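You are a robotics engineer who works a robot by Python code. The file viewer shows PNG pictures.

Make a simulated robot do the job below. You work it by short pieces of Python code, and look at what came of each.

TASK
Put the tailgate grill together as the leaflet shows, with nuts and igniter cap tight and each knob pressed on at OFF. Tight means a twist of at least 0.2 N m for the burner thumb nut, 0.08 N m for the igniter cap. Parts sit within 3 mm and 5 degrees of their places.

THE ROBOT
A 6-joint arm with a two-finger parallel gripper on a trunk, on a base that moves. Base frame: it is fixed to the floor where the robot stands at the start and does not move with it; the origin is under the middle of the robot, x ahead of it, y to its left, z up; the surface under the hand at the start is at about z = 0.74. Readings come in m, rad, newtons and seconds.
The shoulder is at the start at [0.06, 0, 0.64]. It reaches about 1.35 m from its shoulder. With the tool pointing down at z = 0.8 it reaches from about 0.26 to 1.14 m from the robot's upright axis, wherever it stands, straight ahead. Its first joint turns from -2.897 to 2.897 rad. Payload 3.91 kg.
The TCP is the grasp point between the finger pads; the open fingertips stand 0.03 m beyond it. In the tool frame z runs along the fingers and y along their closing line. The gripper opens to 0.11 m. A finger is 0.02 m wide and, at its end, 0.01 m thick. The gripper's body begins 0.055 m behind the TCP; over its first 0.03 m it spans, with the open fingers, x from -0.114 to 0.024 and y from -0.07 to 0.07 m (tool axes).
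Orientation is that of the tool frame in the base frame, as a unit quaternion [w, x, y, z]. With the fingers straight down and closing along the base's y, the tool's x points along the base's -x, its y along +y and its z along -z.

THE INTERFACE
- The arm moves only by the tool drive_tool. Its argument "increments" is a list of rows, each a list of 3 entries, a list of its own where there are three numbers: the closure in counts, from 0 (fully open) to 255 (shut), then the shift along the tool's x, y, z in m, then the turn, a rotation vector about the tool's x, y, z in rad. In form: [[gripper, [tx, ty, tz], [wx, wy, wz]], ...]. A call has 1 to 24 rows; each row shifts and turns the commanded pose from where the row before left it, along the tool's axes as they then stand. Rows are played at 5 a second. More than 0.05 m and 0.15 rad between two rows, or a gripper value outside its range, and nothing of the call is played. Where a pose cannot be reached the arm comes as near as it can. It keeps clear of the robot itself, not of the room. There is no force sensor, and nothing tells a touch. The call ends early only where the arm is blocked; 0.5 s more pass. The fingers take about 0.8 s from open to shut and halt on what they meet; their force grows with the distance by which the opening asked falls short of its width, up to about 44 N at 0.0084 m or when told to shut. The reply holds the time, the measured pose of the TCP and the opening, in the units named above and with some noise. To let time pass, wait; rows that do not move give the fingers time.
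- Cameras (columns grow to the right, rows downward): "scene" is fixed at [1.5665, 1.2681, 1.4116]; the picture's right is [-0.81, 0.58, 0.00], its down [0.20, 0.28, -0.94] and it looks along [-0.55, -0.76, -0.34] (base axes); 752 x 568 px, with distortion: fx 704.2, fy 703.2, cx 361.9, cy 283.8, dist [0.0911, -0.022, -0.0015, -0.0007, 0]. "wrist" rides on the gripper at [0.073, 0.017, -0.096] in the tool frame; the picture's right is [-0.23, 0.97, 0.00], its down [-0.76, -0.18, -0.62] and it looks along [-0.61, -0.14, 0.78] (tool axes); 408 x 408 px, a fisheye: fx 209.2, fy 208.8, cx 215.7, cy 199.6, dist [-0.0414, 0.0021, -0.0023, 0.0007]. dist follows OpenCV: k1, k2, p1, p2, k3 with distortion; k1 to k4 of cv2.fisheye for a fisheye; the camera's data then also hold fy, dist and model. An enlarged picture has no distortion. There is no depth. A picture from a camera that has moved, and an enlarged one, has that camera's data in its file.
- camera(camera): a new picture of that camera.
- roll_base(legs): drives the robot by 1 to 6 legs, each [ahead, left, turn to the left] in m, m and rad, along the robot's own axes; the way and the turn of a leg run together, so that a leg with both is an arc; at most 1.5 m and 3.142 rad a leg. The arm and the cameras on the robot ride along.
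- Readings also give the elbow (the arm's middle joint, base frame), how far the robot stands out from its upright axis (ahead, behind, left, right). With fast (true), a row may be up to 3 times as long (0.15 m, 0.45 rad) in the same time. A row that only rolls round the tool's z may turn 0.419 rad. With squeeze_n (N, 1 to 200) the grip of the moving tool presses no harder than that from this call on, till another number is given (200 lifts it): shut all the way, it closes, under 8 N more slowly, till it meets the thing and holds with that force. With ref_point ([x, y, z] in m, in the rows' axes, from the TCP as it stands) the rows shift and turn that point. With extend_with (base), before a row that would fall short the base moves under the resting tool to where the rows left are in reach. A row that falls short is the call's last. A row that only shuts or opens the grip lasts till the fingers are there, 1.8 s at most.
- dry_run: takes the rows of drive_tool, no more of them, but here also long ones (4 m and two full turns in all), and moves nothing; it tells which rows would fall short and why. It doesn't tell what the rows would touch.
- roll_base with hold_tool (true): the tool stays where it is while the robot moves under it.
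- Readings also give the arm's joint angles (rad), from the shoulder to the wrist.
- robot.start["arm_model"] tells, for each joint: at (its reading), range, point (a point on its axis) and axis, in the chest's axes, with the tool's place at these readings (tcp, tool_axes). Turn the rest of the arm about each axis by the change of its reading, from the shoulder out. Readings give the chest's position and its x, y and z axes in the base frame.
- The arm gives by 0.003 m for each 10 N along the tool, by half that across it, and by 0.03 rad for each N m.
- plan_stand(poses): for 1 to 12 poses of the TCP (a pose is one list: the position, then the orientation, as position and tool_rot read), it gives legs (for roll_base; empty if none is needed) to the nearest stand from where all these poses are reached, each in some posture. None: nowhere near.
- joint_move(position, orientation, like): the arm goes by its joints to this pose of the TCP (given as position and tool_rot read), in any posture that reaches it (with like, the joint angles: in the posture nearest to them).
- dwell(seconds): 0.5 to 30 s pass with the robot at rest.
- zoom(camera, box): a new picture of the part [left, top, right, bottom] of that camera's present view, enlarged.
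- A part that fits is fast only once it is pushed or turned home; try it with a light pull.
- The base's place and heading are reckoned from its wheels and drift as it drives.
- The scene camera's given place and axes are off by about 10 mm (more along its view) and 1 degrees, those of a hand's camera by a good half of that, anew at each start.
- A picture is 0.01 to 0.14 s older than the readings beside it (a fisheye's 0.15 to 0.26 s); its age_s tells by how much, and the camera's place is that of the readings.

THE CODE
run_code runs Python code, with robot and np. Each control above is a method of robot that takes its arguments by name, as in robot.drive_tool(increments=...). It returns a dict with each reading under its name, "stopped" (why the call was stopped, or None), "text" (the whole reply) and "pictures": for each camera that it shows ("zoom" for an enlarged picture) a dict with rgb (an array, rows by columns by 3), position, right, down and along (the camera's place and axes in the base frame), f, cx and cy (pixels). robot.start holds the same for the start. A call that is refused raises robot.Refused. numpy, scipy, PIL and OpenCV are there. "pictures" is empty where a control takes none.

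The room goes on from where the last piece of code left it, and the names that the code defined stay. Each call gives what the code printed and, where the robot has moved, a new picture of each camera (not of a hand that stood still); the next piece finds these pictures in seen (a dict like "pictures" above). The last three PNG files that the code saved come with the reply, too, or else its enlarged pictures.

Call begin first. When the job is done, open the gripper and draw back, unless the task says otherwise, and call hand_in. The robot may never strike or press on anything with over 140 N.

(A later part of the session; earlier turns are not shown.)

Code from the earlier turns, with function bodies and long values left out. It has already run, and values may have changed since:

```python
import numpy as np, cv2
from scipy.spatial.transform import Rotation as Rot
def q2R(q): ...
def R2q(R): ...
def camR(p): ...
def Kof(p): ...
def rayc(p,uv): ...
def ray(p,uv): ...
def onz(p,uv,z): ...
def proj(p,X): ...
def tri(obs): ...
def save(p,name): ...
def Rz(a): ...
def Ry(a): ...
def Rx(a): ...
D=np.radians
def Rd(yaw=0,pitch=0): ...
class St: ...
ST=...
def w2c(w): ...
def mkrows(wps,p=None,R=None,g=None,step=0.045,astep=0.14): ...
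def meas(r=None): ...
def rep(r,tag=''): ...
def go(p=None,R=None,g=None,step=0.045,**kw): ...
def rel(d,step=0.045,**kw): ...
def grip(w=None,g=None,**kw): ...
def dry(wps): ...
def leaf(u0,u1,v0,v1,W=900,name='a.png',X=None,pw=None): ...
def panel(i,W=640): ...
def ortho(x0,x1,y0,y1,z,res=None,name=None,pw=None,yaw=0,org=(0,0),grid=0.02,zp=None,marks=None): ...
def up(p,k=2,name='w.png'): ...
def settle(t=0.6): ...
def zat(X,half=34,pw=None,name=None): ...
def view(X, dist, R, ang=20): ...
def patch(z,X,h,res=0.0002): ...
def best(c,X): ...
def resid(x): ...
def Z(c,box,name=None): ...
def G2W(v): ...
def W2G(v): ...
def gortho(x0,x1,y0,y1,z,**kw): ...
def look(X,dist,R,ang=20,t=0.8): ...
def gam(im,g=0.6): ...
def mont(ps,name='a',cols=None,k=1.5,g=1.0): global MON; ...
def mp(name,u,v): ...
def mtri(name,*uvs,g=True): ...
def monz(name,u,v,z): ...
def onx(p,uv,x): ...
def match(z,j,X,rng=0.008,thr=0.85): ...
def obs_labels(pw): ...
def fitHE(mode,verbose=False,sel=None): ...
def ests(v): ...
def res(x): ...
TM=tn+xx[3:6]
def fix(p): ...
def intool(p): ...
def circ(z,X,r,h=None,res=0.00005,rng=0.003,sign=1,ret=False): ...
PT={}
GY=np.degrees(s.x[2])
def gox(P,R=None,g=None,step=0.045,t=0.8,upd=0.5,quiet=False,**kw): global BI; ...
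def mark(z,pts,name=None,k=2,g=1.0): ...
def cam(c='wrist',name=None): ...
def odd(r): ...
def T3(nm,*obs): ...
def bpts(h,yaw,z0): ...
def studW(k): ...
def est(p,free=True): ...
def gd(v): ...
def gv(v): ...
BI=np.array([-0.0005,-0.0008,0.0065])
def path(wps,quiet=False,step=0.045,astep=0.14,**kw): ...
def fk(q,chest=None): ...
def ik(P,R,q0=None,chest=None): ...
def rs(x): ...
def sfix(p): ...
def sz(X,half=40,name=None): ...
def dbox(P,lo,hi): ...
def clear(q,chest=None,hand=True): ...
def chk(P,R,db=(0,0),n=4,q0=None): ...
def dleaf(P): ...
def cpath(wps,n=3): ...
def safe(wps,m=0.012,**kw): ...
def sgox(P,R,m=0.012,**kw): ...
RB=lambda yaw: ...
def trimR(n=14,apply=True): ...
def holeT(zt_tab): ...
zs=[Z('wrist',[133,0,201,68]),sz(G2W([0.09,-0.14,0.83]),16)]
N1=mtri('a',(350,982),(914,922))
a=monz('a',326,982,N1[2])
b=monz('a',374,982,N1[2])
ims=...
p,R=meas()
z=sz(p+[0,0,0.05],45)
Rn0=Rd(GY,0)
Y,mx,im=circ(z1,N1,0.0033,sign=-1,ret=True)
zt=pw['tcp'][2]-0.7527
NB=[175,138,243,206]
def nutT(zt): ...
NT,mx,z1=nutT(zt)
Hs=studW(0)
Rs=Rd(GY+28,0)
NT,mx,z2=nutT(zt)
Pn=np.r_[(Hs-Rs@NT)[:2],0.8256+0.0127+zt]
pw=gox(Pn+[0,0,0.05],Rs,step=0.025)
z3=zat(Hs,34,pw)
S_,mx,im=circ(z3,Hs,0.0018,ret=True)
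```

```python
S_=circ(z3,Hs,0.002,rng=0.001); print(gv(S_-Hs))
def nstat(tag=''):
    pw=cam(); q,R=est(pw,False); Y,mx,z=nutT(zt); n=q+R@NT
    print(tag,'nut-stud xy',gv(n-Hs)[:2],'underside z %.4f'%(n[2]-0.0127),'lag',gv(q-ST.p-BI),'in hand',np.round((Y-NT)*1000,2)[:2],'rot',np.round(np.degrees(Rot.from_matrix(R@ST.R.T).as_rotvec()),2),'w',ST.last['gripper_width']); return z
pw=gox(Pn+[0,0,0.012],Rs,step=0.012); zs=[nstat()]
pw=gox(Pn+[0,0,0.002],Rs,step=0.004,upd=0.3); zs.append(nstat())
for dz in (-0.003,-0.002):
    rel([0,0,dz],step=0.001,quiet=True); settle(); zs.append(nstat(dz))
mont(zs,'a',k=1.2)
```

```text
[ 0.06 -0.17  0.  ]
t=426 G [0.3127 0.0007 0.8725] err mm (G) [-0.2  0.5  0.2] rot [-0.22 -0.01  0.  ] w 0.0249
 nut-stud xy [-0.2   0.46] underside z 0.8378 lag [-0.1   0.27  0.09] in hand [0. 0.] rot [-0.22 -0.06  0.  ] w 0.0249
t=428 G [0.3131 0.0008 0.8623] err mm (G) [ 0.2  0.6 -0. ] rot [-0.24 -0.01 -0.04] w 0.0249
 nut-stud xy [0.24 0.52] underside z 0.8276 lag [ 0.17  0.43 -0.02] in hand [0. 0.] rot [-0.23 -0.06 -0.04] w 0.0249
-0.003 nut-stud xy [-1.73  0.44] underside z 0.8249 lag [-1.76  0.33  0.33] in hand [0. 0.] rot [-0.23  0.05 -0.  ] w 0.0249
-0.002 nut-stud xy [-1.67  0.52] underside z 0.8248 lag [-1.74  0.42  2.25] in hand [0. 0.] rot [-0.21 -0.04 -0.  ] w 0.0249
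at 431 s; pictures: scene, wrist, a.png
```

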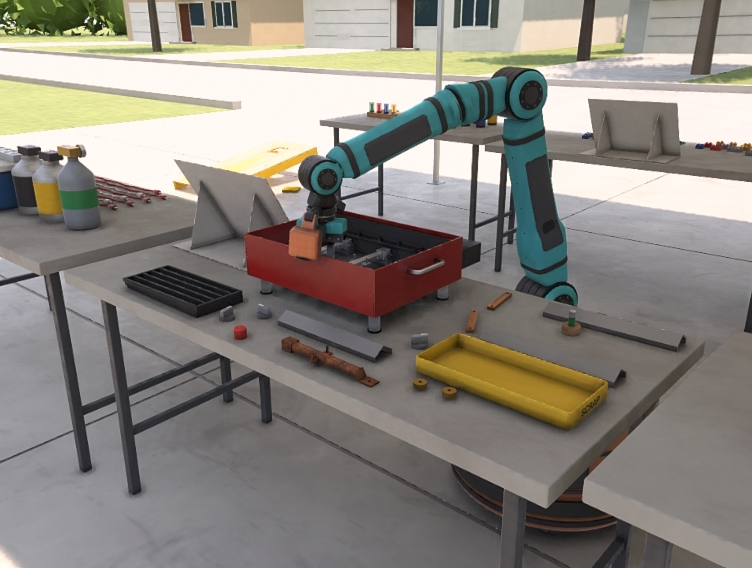

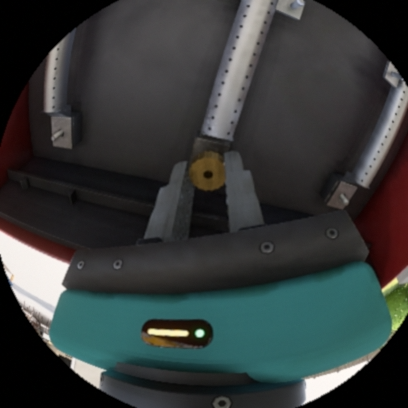

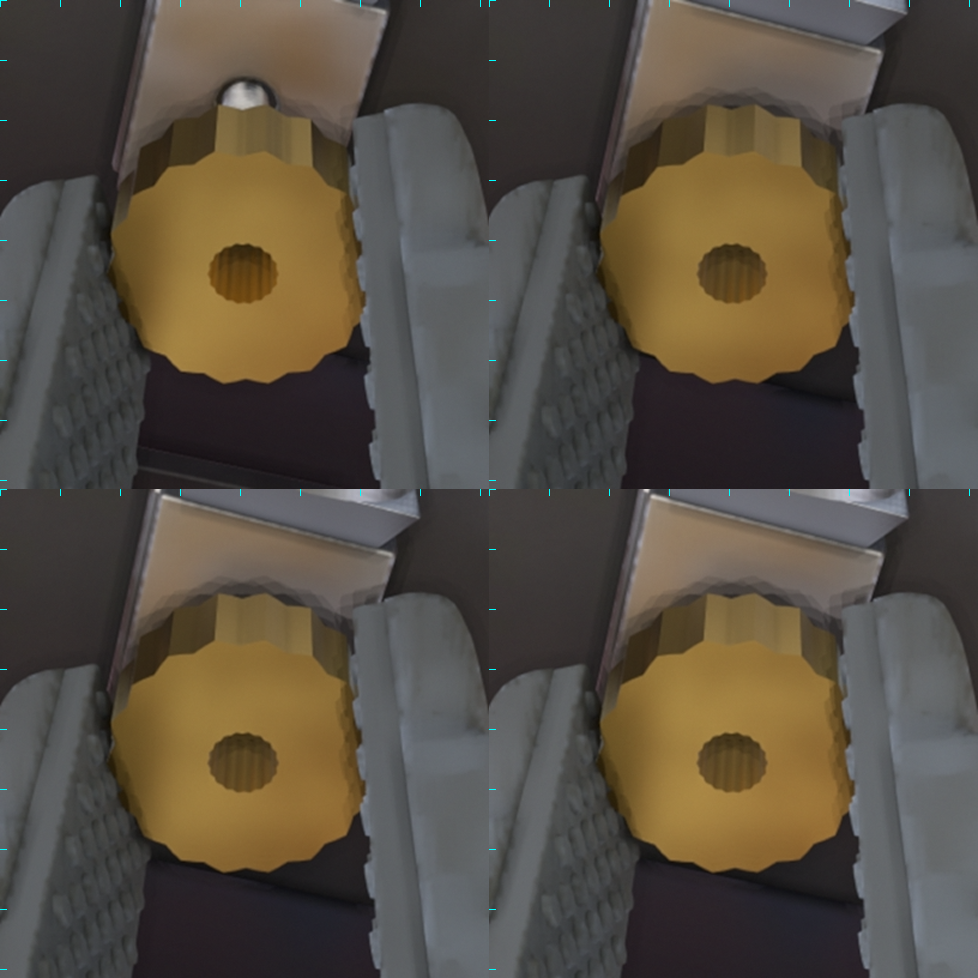

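```python
def studfix(ks,pw=None,show=False):
    pw=pw or cam(); A=np.zeros((3,3)); b=np.zeros(3); ims=[]
    for k in ks:
        X=PT['stud',k].copy(); X[2]=0.8256; z=zat(X,34,pw); Y,mx,im=circ(z,X,0.002,rng=0.0025,ret=True); ims.append(im)
        d=Y-pw['position']; d/=np.linalg.norm(d); M=np.eye(3)-np.outer(d,d); A+=M; b+=M@X; print(k,gv(Y-X),round(mx,2))
    if show: mont(ims,'a',k=1)
    return np.linalg.solve(A,b)-pw['R']@TM,pw
q,pw=studfix((-1,1),show=True); n=q+pw['R']@NT; print(gv(n-Hs),n[2]-0.0127, gv(q-pw['tcp']))
```

```text
-1 [-1.38  0.01  0.  ] 0.58
1 [-1.38 -0.19  0.  ] 0.4
[-0.35  0.6  12.04] 0.8249401905307179 [1.33 0.08 0.1 ]
at 431 s; pictures: a.png
```

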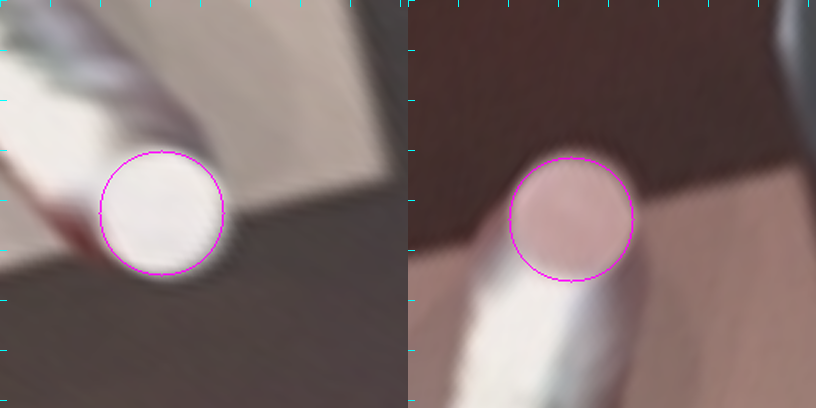

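```python
def nfix(tag='',ks=(-1,1)):
    q,pw=studfix(ks); n=q+pw['R']@NT; print(tag,'nut-stud',gv(n-Hs)[:2],'underside %.4f'%(n[2]-0.0127),'cmd underside %.4f'%((ST.p+BI+ST.R@NT)[2]-0.0127)); return n
rel([0,0,0.004],step=0.002,quiet=True); rel(gd([0.0003,-0.0006,0]),quiet=True); settle(); n=nfix('up')
rel([0,0,-0.004],step=0.001,quiet=True); settle(); n=nfix('down'); nstat(); Z('wrist',NB,'a');
```

```text
-1 [-0.03 -0.35  0.  ] 0.59
1 [ 0.11 -0.64  0.  ] 0.39
up nut-stud [-0.24 -0.41] underside 0.8260 cmd underside 0.8266
-1 [-0.35  0.49  0.  ] 0.59
1 [-0.39  0.09  0.  ] 0.4
down nut-stud [-0.14 -0.3 ] underside 0.8250 cmd underside 0.8226
 nut-stud xy [-0.4   0.02] underside z 0.8248 lag [-0.79  0.51  2.17] in hand [0. 0.] rot [-0.18 -0.08 -0.  ] w 0.0249
at 435 s; pictures: scene, wrist, a.png
```

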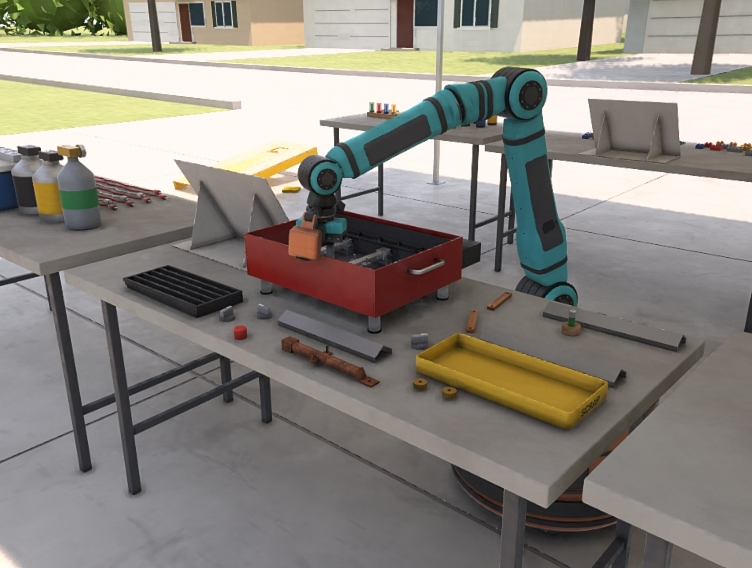

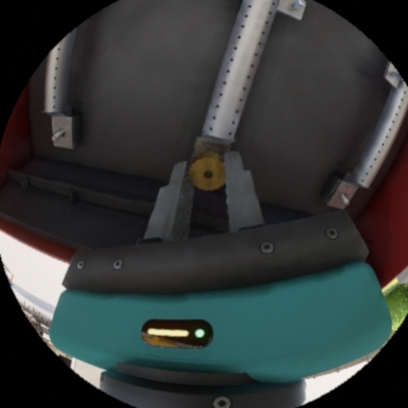

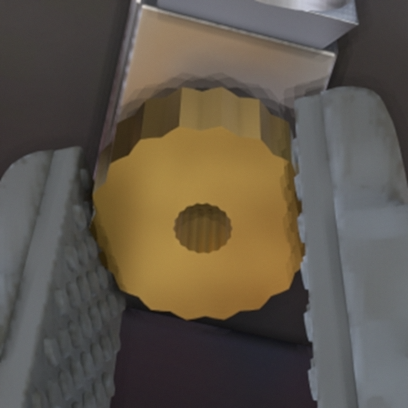

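```python
def turn(a,dz=0,astep=0.1,quiet=True,**kw):
    c=ST.p+ST.R@NT*[1,1,0] if False else ST.p
    return go(ST.p+[0,0,dz],Rz(D(a))@ST.R,astep=astep,quiet=quiet,**kw)
turn(-28); settle(); n=nfix('28'); z1=nstat()
turn(-28); settle(); n=nfix('56'); z2=nstat()
mont([z1,z2],'a')
```

```text
-1 [-0.26 -0.25  0.  ] 0.44
1 [-0.71  0.27  0.  ] 0.43
28 nut-stud [ 0.39 -0.45] underside 0.8222 cmd underside 0.8226
 nut-stud xy [-0.45 -0.21] underside z 0.8223 lag [-0.77  0.3  -0.29] in hand [0. 0.] rot [ 0.36 -0.17 -0.05] w 0.0249
-1 [-1.92  3.43  0.  ] 0.39
1 [0.03 0.15 0.  ] 0.45
56 nut-stud [ 0.45 -1.72] underside 0.8243 cmd underside 0.8226
 nut-stud xy [ 0.1  -0.91] underside z 0.8230 lag [ 0.02 -0.28  0.42] in hand [0. 0.] rot [ 0.32 -0.13  0.02] w 0.0249
at 439 s; pictures: scene, wrist, a.png
```

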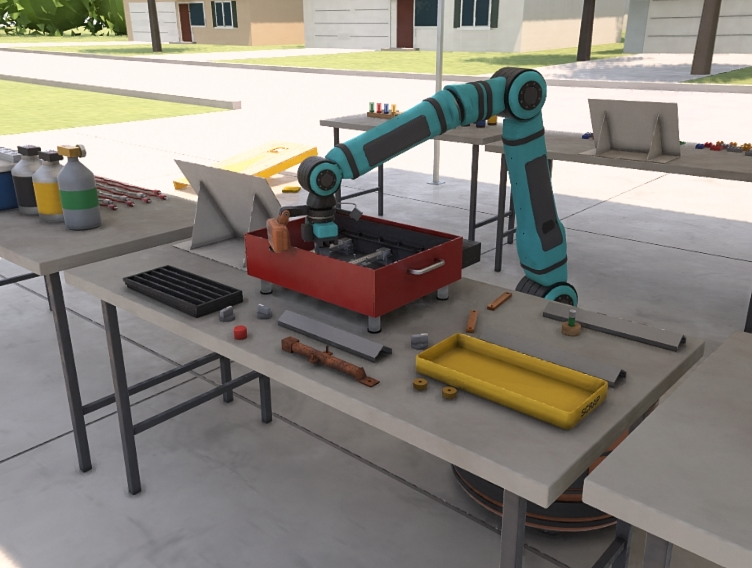

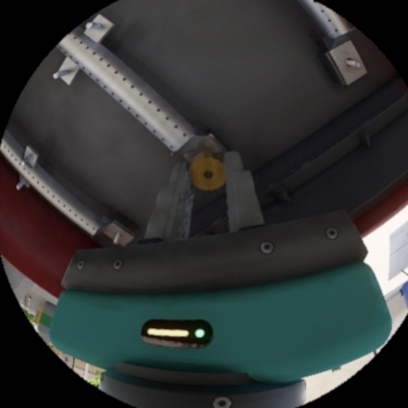

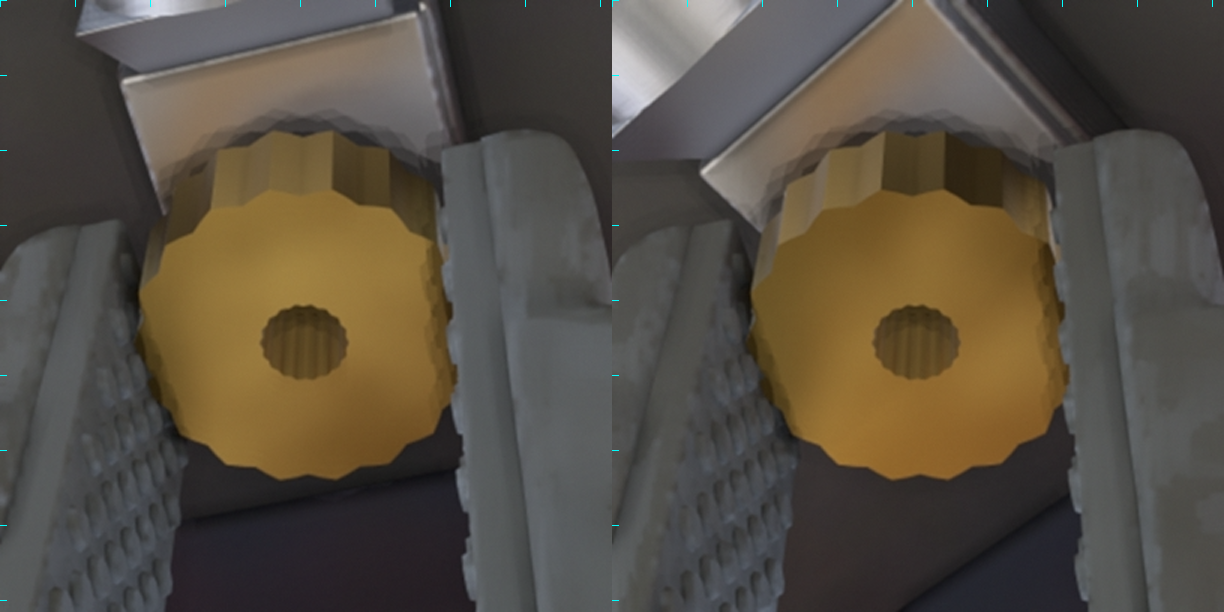

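```python
zs=[]
for i in range(2):
    rel([0,0,-0.002],step=0.001,quiet=True); settle(); zs.append(nstat(i))
mont(zs,'a')
```

```text
0 nut-stud xy [-0.55 -1.5 ] underside z 0.8200 lag [-0.54 -0.85 -0.56] in hand [0. 0.] rot [0.22 0.09 0.1 ] w 0.0249
1 nut-stud xy [ 0.06 -0.66] underside z 0.8190 lag [ 0.03 -0.02  0.37] in hand [-0.15  0.  ] rot [ 0.29 -0.04  0.1 ] w 0.0248
at 442 s; pictures: scene, wrist, a.png
```

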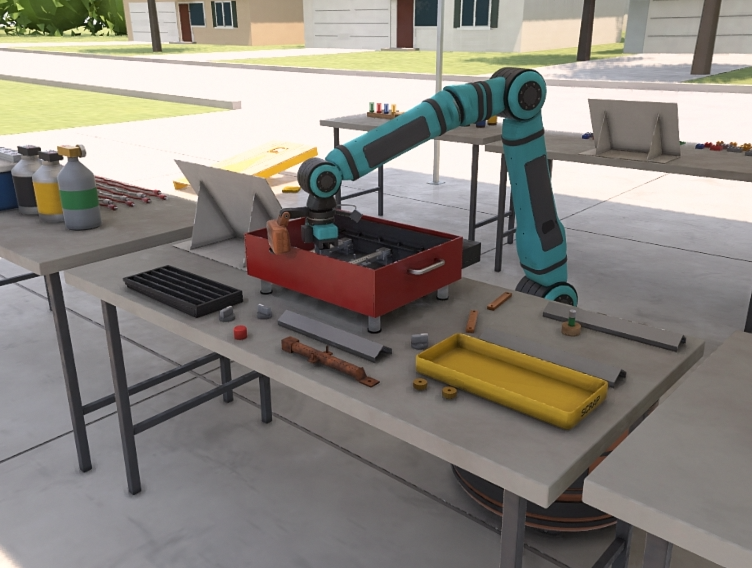

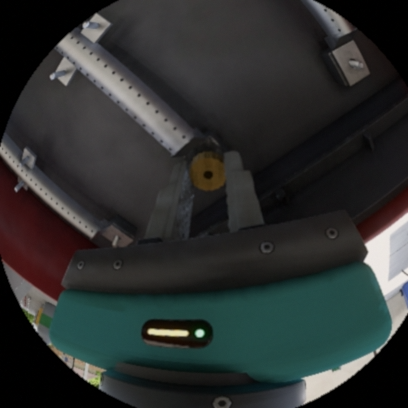

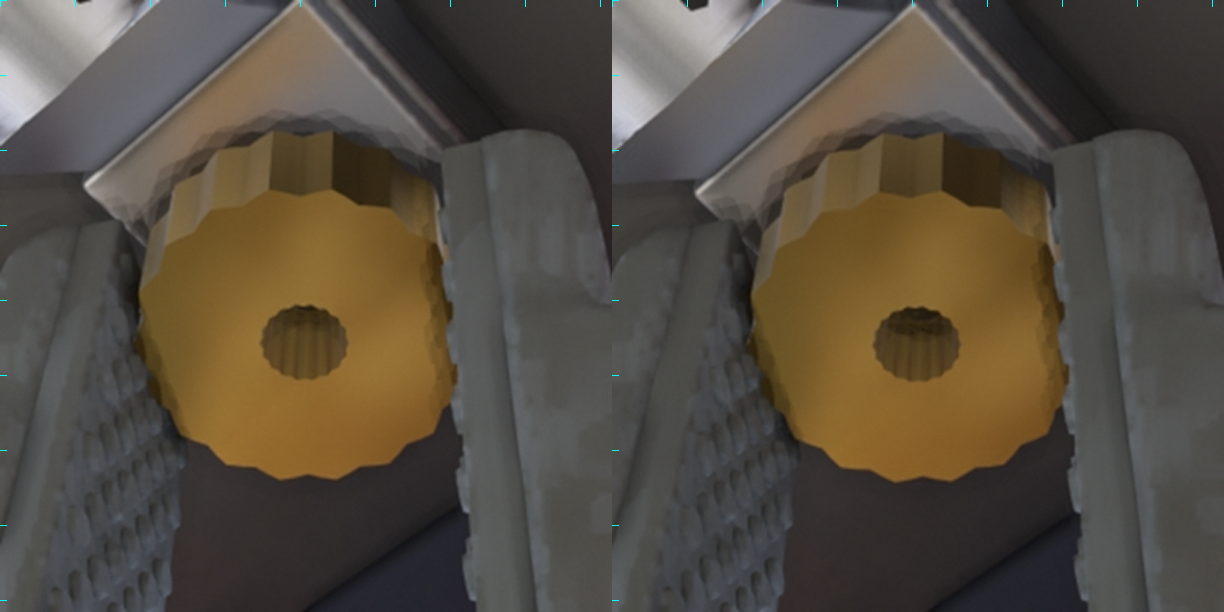

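```python
zs=[]
rel([0,0,-0.002],step=0.001,quiet=True); settle(); zs.append(nstat()); pw=cam()
X=PT['stud',1]; z=zat(X,34,pw); Y=circ(z,X,0.002,rng=0.002); print(gv(Y-X))
zs.append(sz(G2W([0.36,-0.03,0.91]),25))
mont(zs,'a')
```

```text
nut-stud xy [-0.19 -1.38] underside z 0.8169 lag [-0.2  -0.73  0.31] in hand [-0.25  0.05] rot [0.25 0.02 0.13] w 0.0248
[-1.04 -0.94  0.  ]
at 443 s; pictures: scene, wrist, a.png
```

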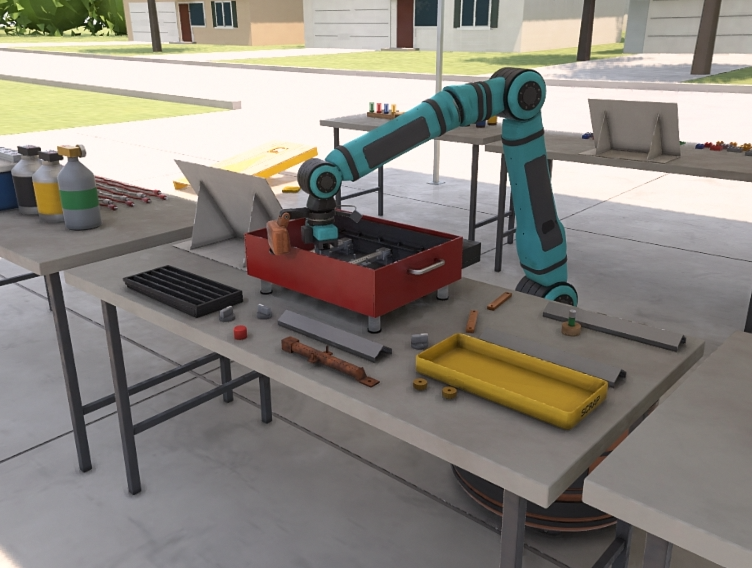

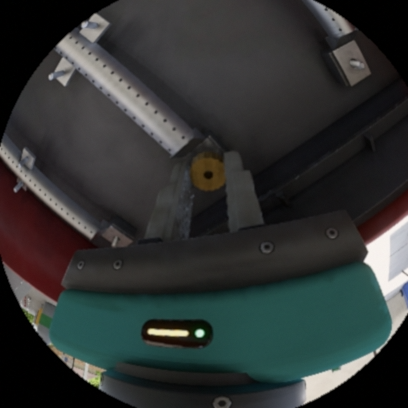

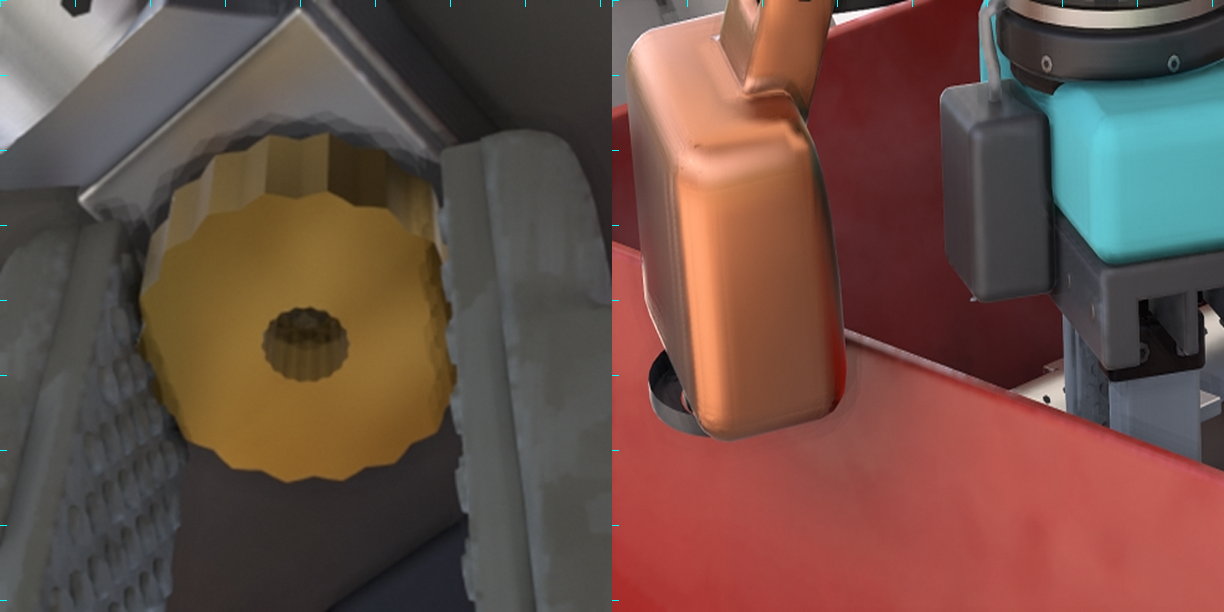

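```python
zs=[]
go(ST.p+gd([0.0001,0.0006,0]),Rd(GY+15,0),astep=0.1,quiet=True); settle(); zs.append(nstat()); n=nfix()
rel([0,0,-0.002],step=0.001,quiet=True); settle(); zs.append(nstat()); n=nfix()
rel([0,0,-0.0015],step=0.001,quiet=True); settle(); zs.append(nstat()); n=nfix()
mont(zs,'a',cols=3,k=1.3)
```

```text
nut-stud xy [-0.24 -0.56] underside z 0.8168 lag [-0.64 -0.71  0.2 ] in hand [-1.  0.] rot [ 0.19  0.08 -0.81] w 0.024
-1 [-0.58  0.14  0.  ] 0.58
1 [-0.29 -0.14  0.  ] 0.4
 nut-stud [ 0.32 -0.27] underside 0.8169 cmd underside 0.8166
 nut-stud xy [-0.22 -0.58] underside z 0.8168 lag [-0.63 -0.73  2.21] in hand [-1.  0.] rot [ 0.19  0.07 -0.72] w 0.024
-1 [-0.62 -0.22  0.  ] 0.56
1 [-0.59 -0.32  0.  ] 0.38
 nut-stud [ 0.35 -0.3 ] underside 0.8168 cmd underside 0.8146
 nut-stud xy [-0.22 -0.6 ] underside z 0.8168 lag [-0.65 -0.72  3.72] in hand [-1.  0.] rot [ 0.13 -0.03 -0.7 ] w 0.0241
-1 [-0.6  -0.37  0.  ] 0.57
1 [-0.56 -0.43  0.  ] 0.37
 nut-stud [ 0.35 -0.19] underside 0.8168 cmd underside 0.8131
at 448 s; pictures: scene, wrist, a.png
```

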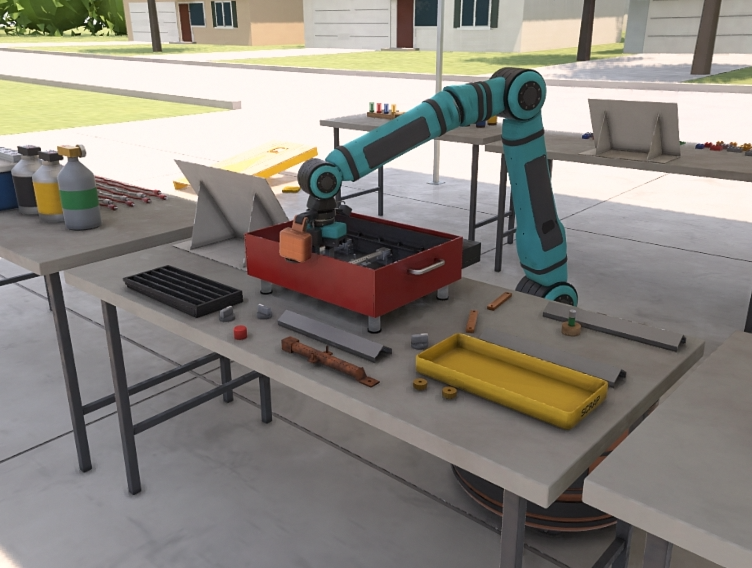

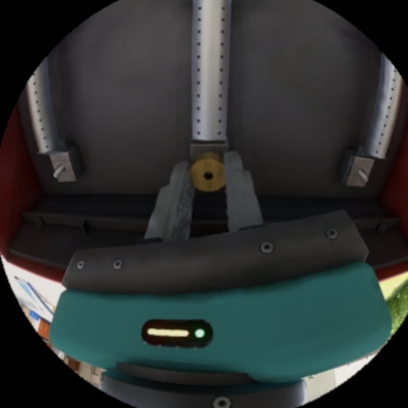

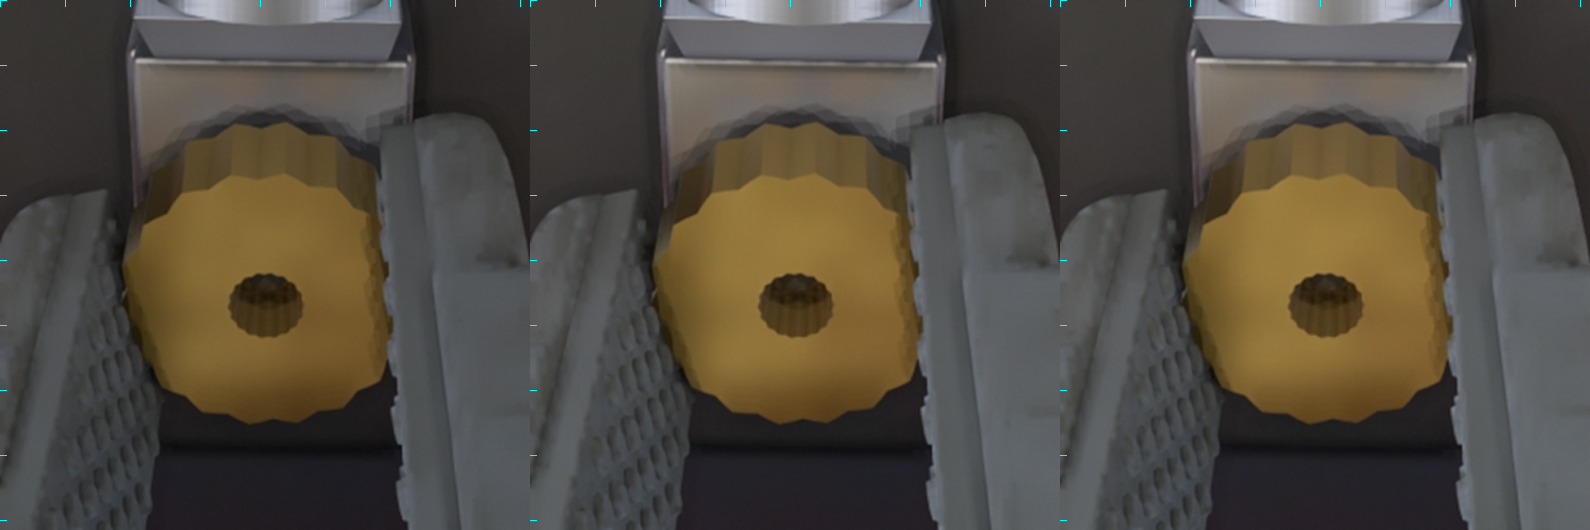

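```python
zs=[]
rel([0,0,0.0022],step=0.001,quiet=True)
for a in (-10,-15,-15):
    turn(a); settle(); zs.append(nstat(a))
mont(zs,'a',cols=3,k=1.3)
```

```text
-10 nut-stud xy [-0.41 -1.06] underside z 0.8173 lag [-0.75 -1.11  2.  ] in hand [-0.95  0.  ] rot [0.09 0.06 0.18] w 0.024
-15 nut-stud xy [-0.46 -1.33] underside z 0.8169 lag [-0.72 -1.24  1.65] in hand [-0.9  -0.05] rot [-0.01 -0.02  0.22] w 0.024
-15 nut-stud xy [-0.59 -1.15] underside z 0.8164 lag [-0.68 -1.03  1.1 ] in hand [-0.9 -0.1] rot [0.02 0.11 0.27] w 0.0233
at 454 s; pictures: scene, wrist, a.png
```

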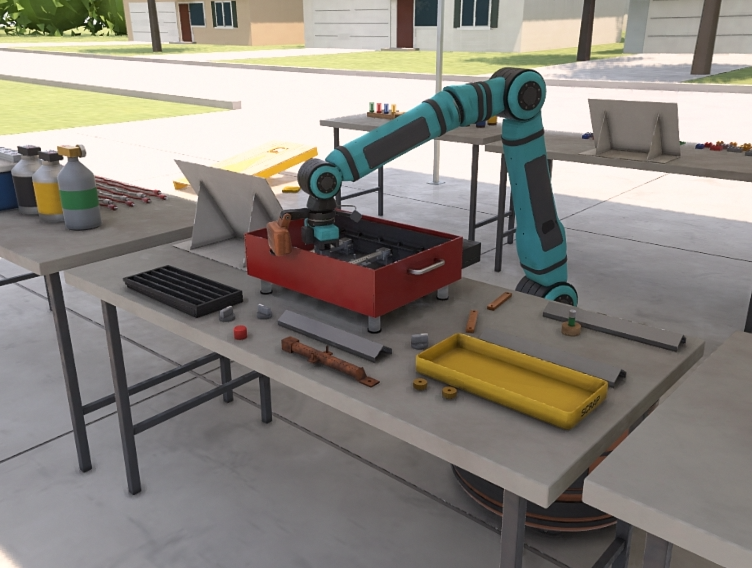

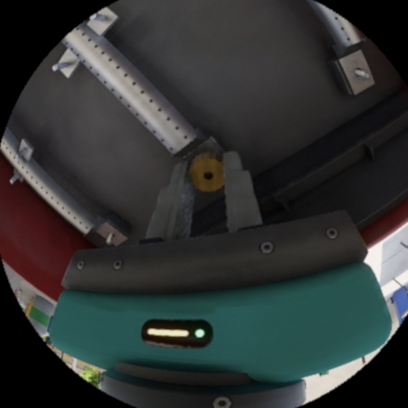

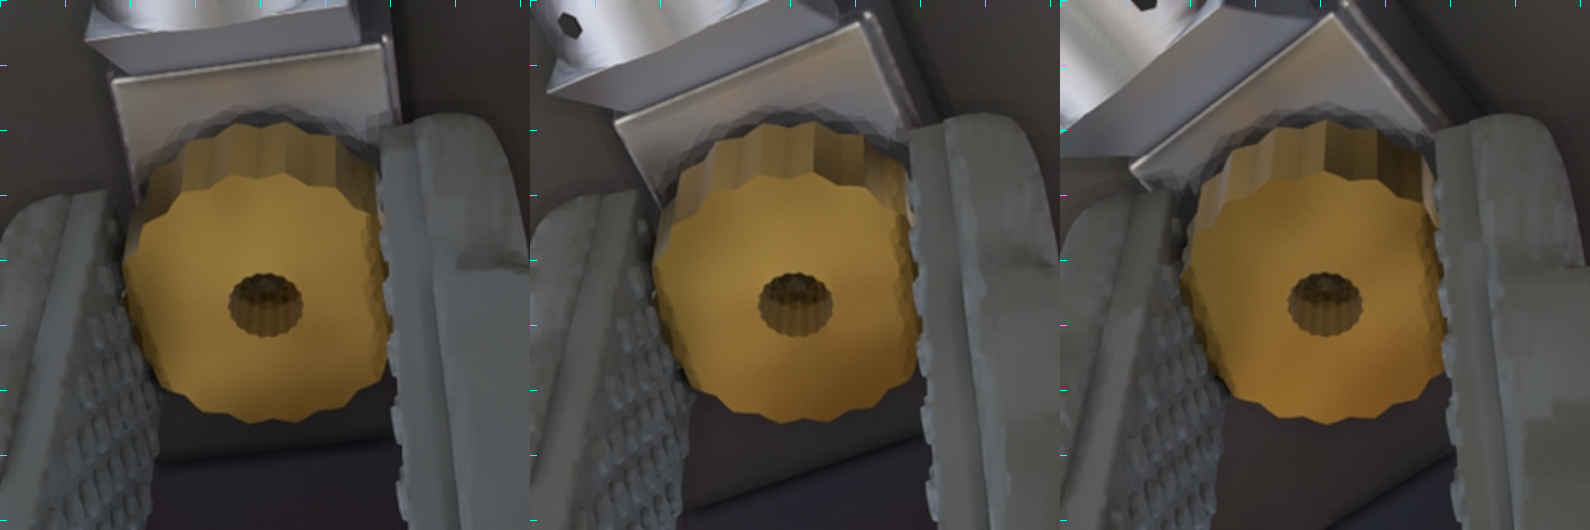

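```python
lib16=r'''
def nutphase(z,C,N=18,span=48,ret=False):
    """tooth phase (deg, mod 360/N, about tool z = clockwise from above) of the nut whose top centre is C in the tool frame"""
    ph=np.radians(np.arange(180-span,180+span,0.5)); rr=np.arange(0.0110,0.0150,0.00004)
    P=np.stack([C[0]+np.outer(np.cos(ph),rr),C[1]+np.outer(np.sin(ph),rr),np.full((len(ph),len(rr)),C[2])],-1)
    m=proj(z,P.reshape(-1,3)).reshape(len(ph),len(rr),2).astype(np.float32); im=cv2.remap(z['rgb'],m[...,0],m[...,1],cv2.INTER_LINEAR).astype(np.float32)
    y=im[...,0]-im[...,2]; y=np.clip((y-y[:,-15:].mean(1,keepdims=True))/(y[:,:15].mean(1,keepdims=True)-y[:,-15:].mean(1,keepdims=True)),0,1); r=rr[0]+y.sum(1)*0.00004
    A=np.c_[np.ones_like(ph),np.cos(ph),np.sin(ph),np.cos(N*ph),np.sin(N*ph)]; c,res,_,_=np.linalg.lstsq(A,r,rcond=None)
    a=np.degrees(np.arctan2(c[4],c[3]))/N%(360/N)
    return (a,np.hypot(c[3],c[4])*1e3,r.mean()*1e3) if ret else a
'''
open('lib16.py','w').write(lib16); exec(lib16)
for z in zs:
    C=circ(z,np.array([0,0,zt]),0.0033,sign=-1); print([np.round(nutphase(z,C,N,ret=True),2) for N in (16,18,20)])
grip(0.032); settle(); z1=nstat('open')
rel([0,0,0.0],quiet=True); go(R=Rd(GY+15,0),quiet=True); settle(); z2=nstat('back'); n=nfix()
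pw=cam(); z=Z('wrist',NB); Y=circ(z,np.r_[Hs[:2],0.830],0.0033,sign=-1); d=Y-z['position']; t=((Hs-z['position'])[:2]@d[:2])/(d[:2]@d[:2]); print('top on axis',z['position']+t*d-Hs+[0,0,Hs[2]])
mont([z1,z2],'a')
```

```text
[array([ 1.38,  0.17, 13.23]), array([ 1.1 ,  0.3 , 13.23]), array([ 0.87,  0.19, 13.23])]
[array([ 0.39,  0.16, 13.26]), array([ 0.46,  0.3 , 13.26]), array([ 0.38,  0.2 , 13.26])]
[array([14.39,  0.21, 13.22]), array([13.37,  0.26, 13.22]), array([12.58,  0.19, 13.22])]
 t=454.1 p [ 0.729  -0.1193  0.8488] err mm [-1.8 -1.7  3.1] rot err deg [ 0.01  0.11 -0.29] w 0.0325 
open nut-stud xy [-0.01 -0.99] underside z 0.8149 lag [-0.09 -0.88 -0.42] in hand [-1.65 -0.5 ] rot [ 0.04  0.13 -0.28] w 0.0325
back nut-stud xy [-0.09  0.37] underside z 0.8147 lag [-0.55  0.27 -0.54] in hand [-1.6 -0.9] rot [ 0.08 -0.11  0.  ] w 0.0325
-1 [-0.52  0.17  0.  ] 0.57
1 [-0.71 -0.61  0.  ] 0.39
 nut-stud [0.48 0.46] underside 0.8153 cmd underside 0.8153
top on axis [ 0.     -0.0001  0.8306]
at 457 s; pictures: scene, wrist, a.png
```

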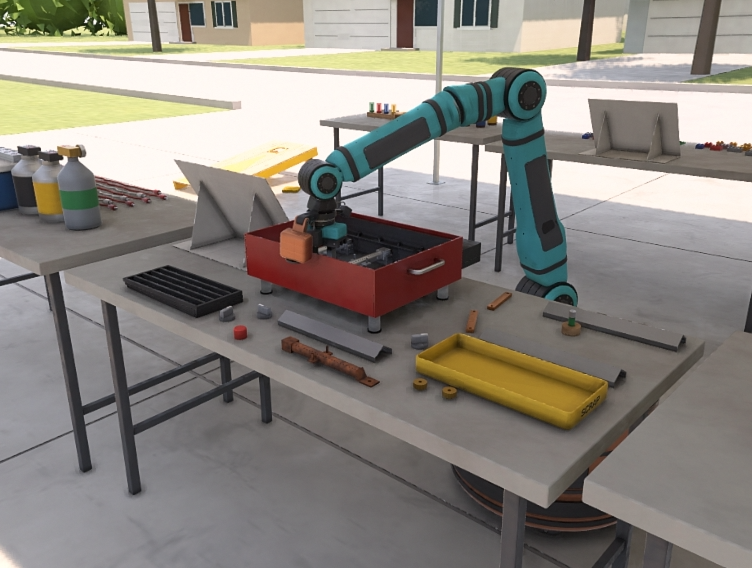

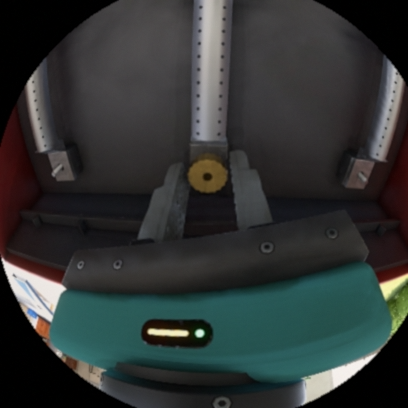

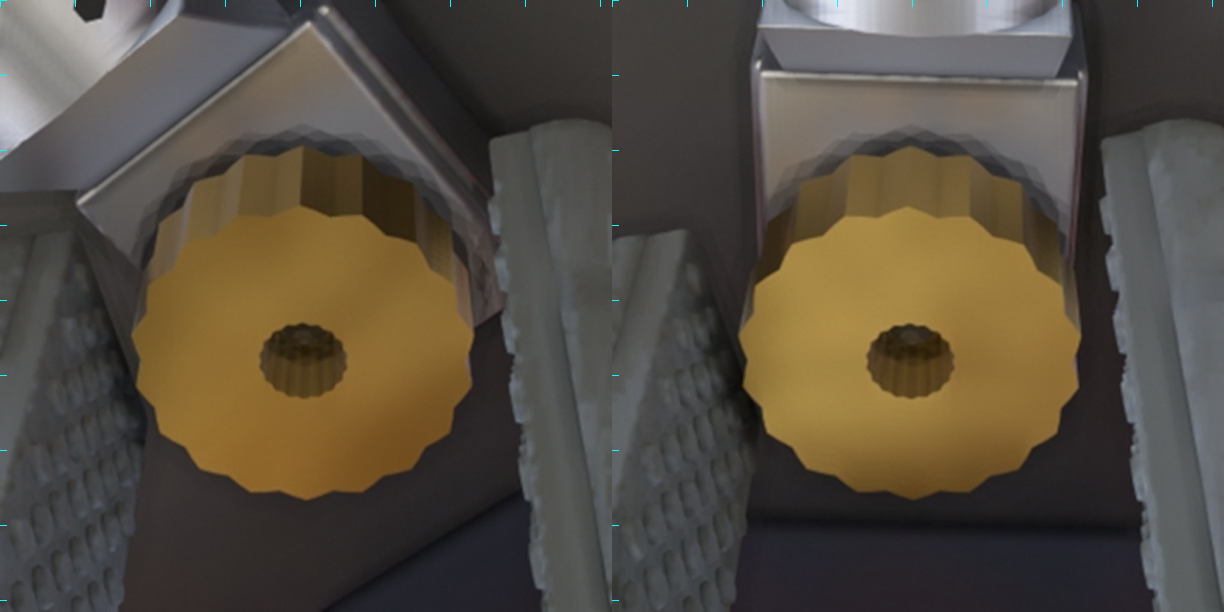

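```python
def nobs():
    pw=cam(); z=intool(Z('wrist',NB)); C=circ(z,np.array([0,0,ZT]),0.0033,sign=-1); ph=nutphase(z,C)
    tw=np.degrees(Rot.from_matrix(pw['R']@ST.R.T).as_rotvec()[2]); return ph,tw,C,z,pw
def wrap(a,m=20): return (a+m/2)%m-m/2
def stroke(a0=26,a1=-26,n=4,sq=30,dz=-0.0004,yaw0=None,verbose=True):
    y0=GY if yaw0 is None else yaw0
    go(R=Rd(y0+a0,0),g=w2c(0.032),quiet=True); settle(0.5); p0,t0,C0,z,pw=nobs()
    grip(g=255,squeeze_n=sq,quiet=True); settle(0.5); p1,t1,C1,z,pw=nobs(); out=['grip slip %.1f tw %.2f w %.4f'%(wrap(p1-p0),t1,ST.last['gripper_width'])]; tot=wrap(p1-p0); st=(a1-a0)/n
    for i in range(n):
        go(ST.p+[0,0,dz/n],Rd(y0+a0+st*(i+1),0),astep=0.08,quiet=True); settle(0.5); p2,t2,C2,z,pw=nobs(); s=(p2-p1+17)%20-17; p1=p2; tot+=-st+s
        out.append('%.1f/%.2f'%(s,t2))
    w=ST.last['gripper_width']; grip(0.032,quiet=True)
    print('open C',np.round(C0[:2]*1e3,2),' '.join(out),'w %.4f'%w,'=> nut turned %.0f'%tot,'tcp z %.4f'%pw['tcp'][2]); return tot,z
ZT=0.0195
rel(gd([-0.0004,-0.0004,0]),quiet=True)
TOT=0; zs=[]
for k in range(2):
    t,z=stroke(); TOT+=t; zs.append(z)
mont(zs,'a')
```

```text
open C [-0.45  0.15] grip slip -0.6 tw -0.20 w 0.0238 -4.3/0.13 -0.2/0.03 -0.3/-0.09 0.1/0.15 w 0.0232 => nut turned 47 tcp z 0.8496
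open C [-1.55 -0.9 ] grip slip -0.2 tw 0.15 w 0.0241 -6.7/0.04 -0.1/-0.20 -0.2/0.16 0.1/-0.07 w 0.0233 => nut turned 45 tcp z 0.8491
at 480 s; pictures: scene, wrist, a.png
```

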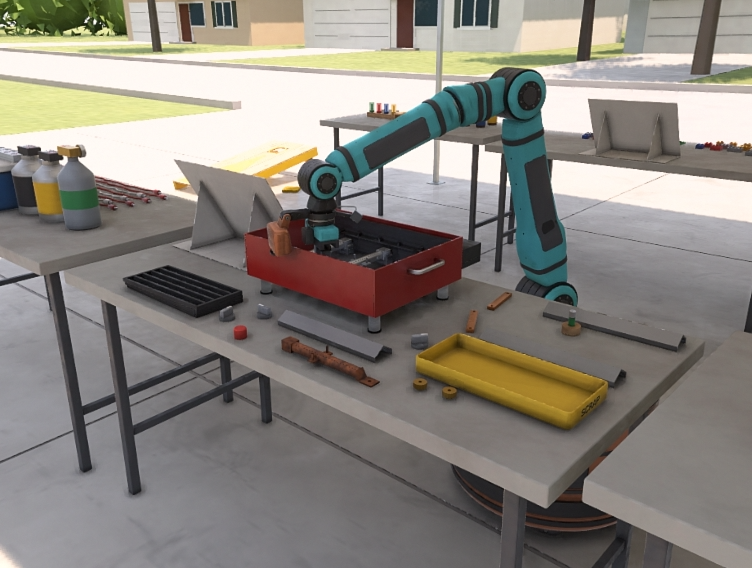

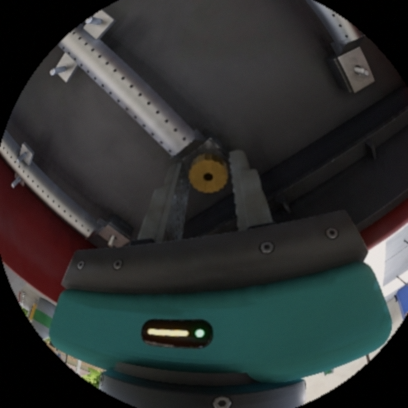

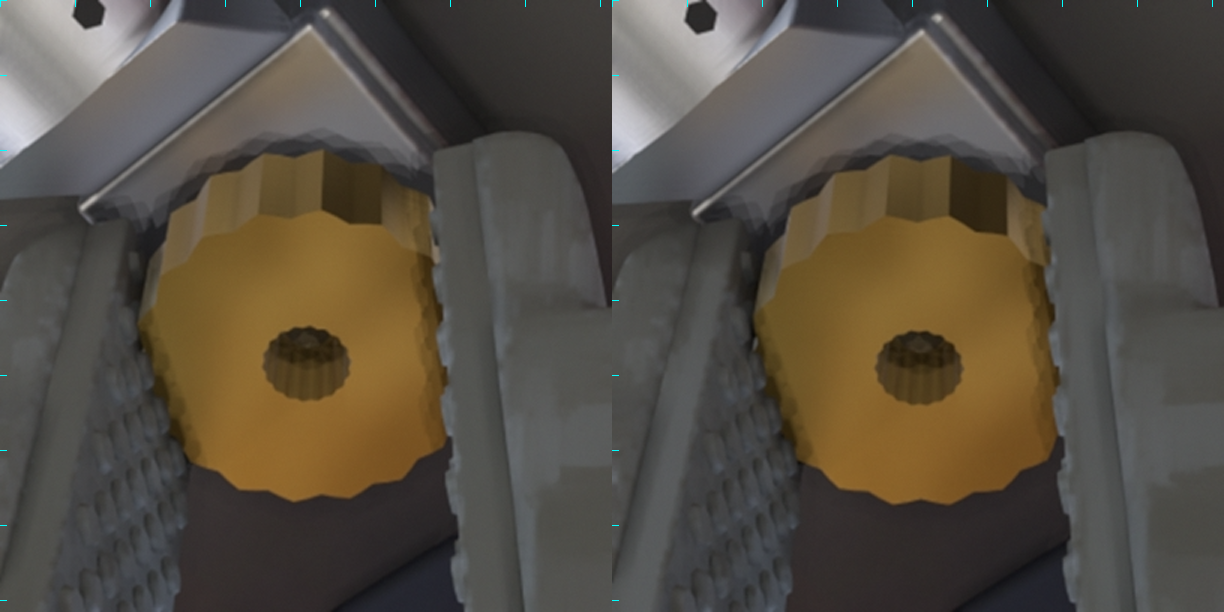

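```python
zs=[]
for k in range(6):
    t,z=stroke(a0=22,a1=-26,dz=-0.00015); TOT+=t; zs.append(z)
    if t<35: break
print(TOT); mont(zs,'a',cols=3,k=1.1)
```

```text
open C [-0.4 -1. ] grip slip -3.9 tw -0.05 w 0.0235 -0.0/0.07 -0.1/0.10 0.1/0.10 -0.0/0.26 w 0.0235 => nut turned 44 tcp z 0.8502
open C [-1.05 -0.7 ] grip slip -2.0 tw -0.08 w 0.0233 -0.0/0.03 -0.0/0.03 -0.0/0.03 -0.0/0.11 w 0.0233 => nut turned 46 tcp z 0.8490
open C [-1.8  -0.75] grip slip -4.0 tw 0.15 w 0.0234 0.0/0.18 -0.0/0.10 0.0/0.08 -0.2/0.34 w 0.0234 => nut turned 44 tcp z 0.8495
open C [-1.2  -0.25] grip slip -2.0 tw 0.23 w 0.0231 0.0/0.20 -0.1/0.04 -0.1/-0.09 0.1/0.13 w 0.0231 => nut turned 46 tcp z 0.8490
open C [ 0.1  -0.45] grip slip -4.3 tw 0.20 w 0.0234 -0.0/0.20 -0.0/0.15 -0.0/0.09 0.1/0.25 w 0.0234 => nut turned 44 tcp z 0.8492
open C [-0.55 -0.9 ] grip slip -1.5 tw -0.05 w 0.0234 -0.1/-0.04 0.0/-0.03 -0.3/0.07 0.2/0.13 w 0.0234 => nut turned 46 tcp z 0.8491
361.3595668375341
at 549 s; pictures: scene, wrist, a.png
```

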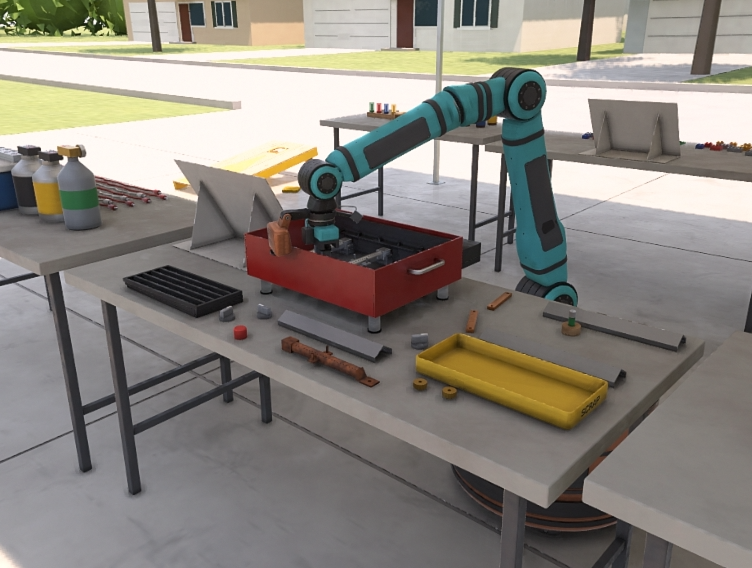

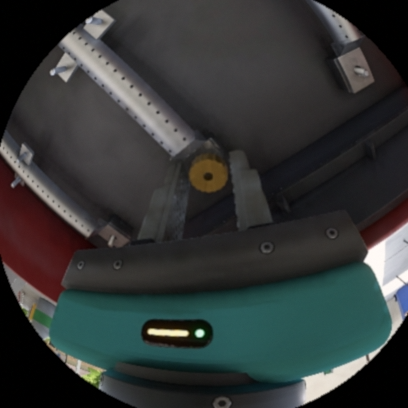

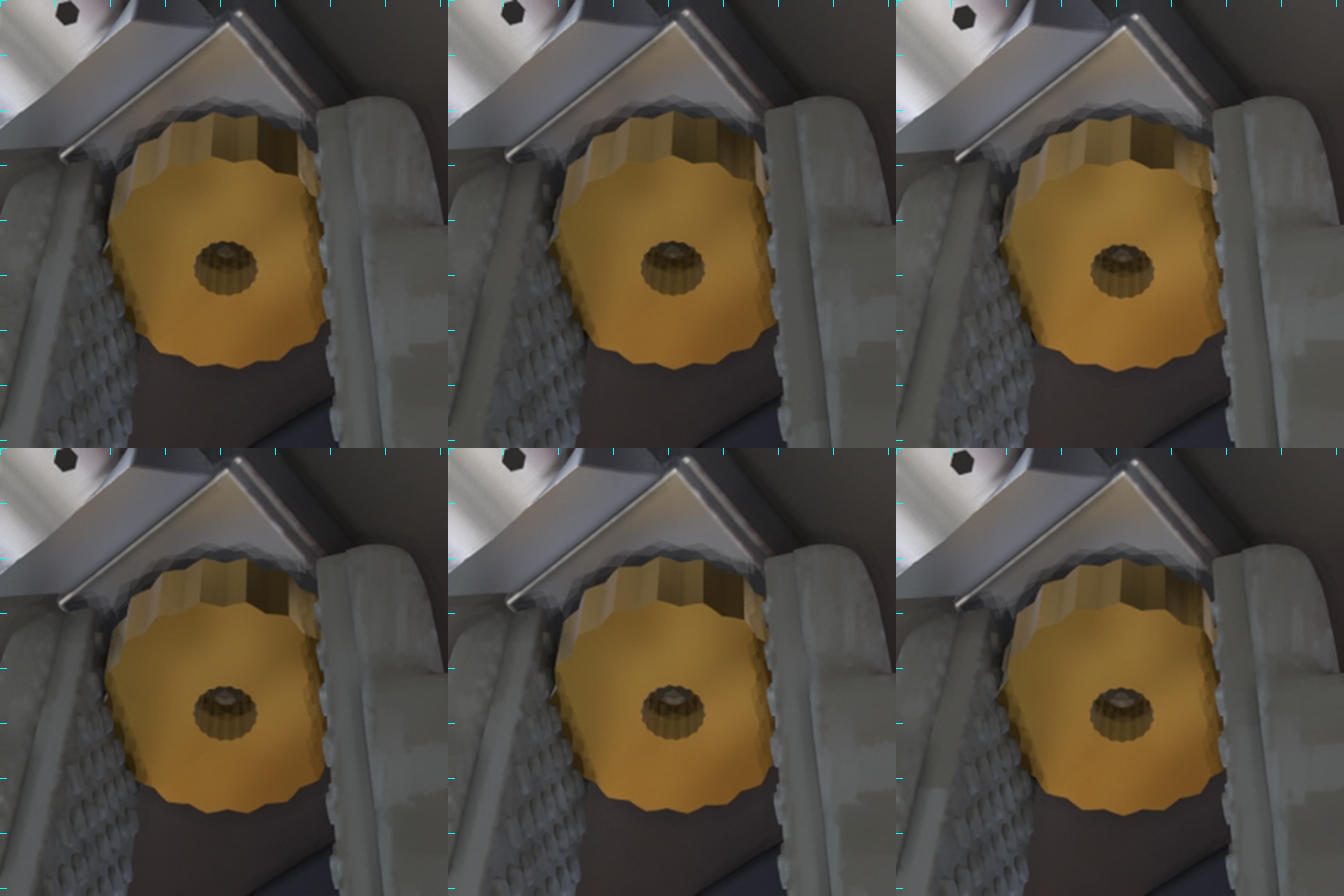

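```python
zs=[]
for k in range(9):
    t,z=stroke(a0=21,a1=-25,n=3,dz=-0.0001); TOT+=t; zs.append(z)
    if t<37: break
print(TOT); mont(zs[-6:],'a',cols=3,k=1.1)
```

```text
open C [-0.2  -0.55] grip slip -1.0 tw 0.05 w 0.0234 -0.1/0.21 -0.1/0.09 -0.2/0.41 w 0.0234 => nut turned 45 tcp z 0.8486
open C [-0.75 -0.6 ] grip slip -0.9 tw 0.09 w 0.0234 -0.0/0.16 -0.0/0.34 0.1/0.36 w 0.0234 => nut turned 45 tcp z 0.8487
open C [-0.15 -0.6 ] grip slip -1.3 tw 0.22 w 0.0234 -0.0/0.49 -0.0/0.46 0.1/0.41 w 0.0234 => nut turned 45 tcp z 0.8489
open C [-0.2 -0.6] grip slip -0.6 tw 0.21 w 0.0234 -0.0/0.42 0.0/0.52 -0.2/0.42 w 0.0234 => nut turned 45 tcp z 0.8493
open C [-0.3  -0.85] grip slip -0.6 tw 0.30 w 0.0230 -0.1/0.35 -0.0/0.40 -0.0/0.49 w 0.0230 => nut turned 45 tcp z 0.8506
open C [ 0.05 -0.6 ] grip slip -0.4 tw 0.33 w 0.0232 0.0/0.63 -0.1/0.60 0.1/0.64 w 0.0232 => nut turned 46 tcp z 0.8509
open C [-0.05 -0.5 ] grip slip -1.3 tw 0.32 w 0.0234 -0.0/0.65 -0.1/0.23 0.0/0.55 w 0.0234 => nut turned 45 tcp z 0.8498
open C [0.1 0.2] grip slip -0.3 tw 0.44 w 0.0230 -0.1/0.61 -0.0/0.48 -0.1/0.72 w 0.0230 => nut turned 45 tcp z 0.8488
open C [ 0.5 -0.5] grip slip -0.1 tw 0.41 w 0.0233 0.1/0.75 -0.1/0.36 -0.1/0.42 w 0.0233 => nut turned 46 tcp z 0.8497
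767.5630752560796
at 641 s; pictures: scene, wrist, a.png
```

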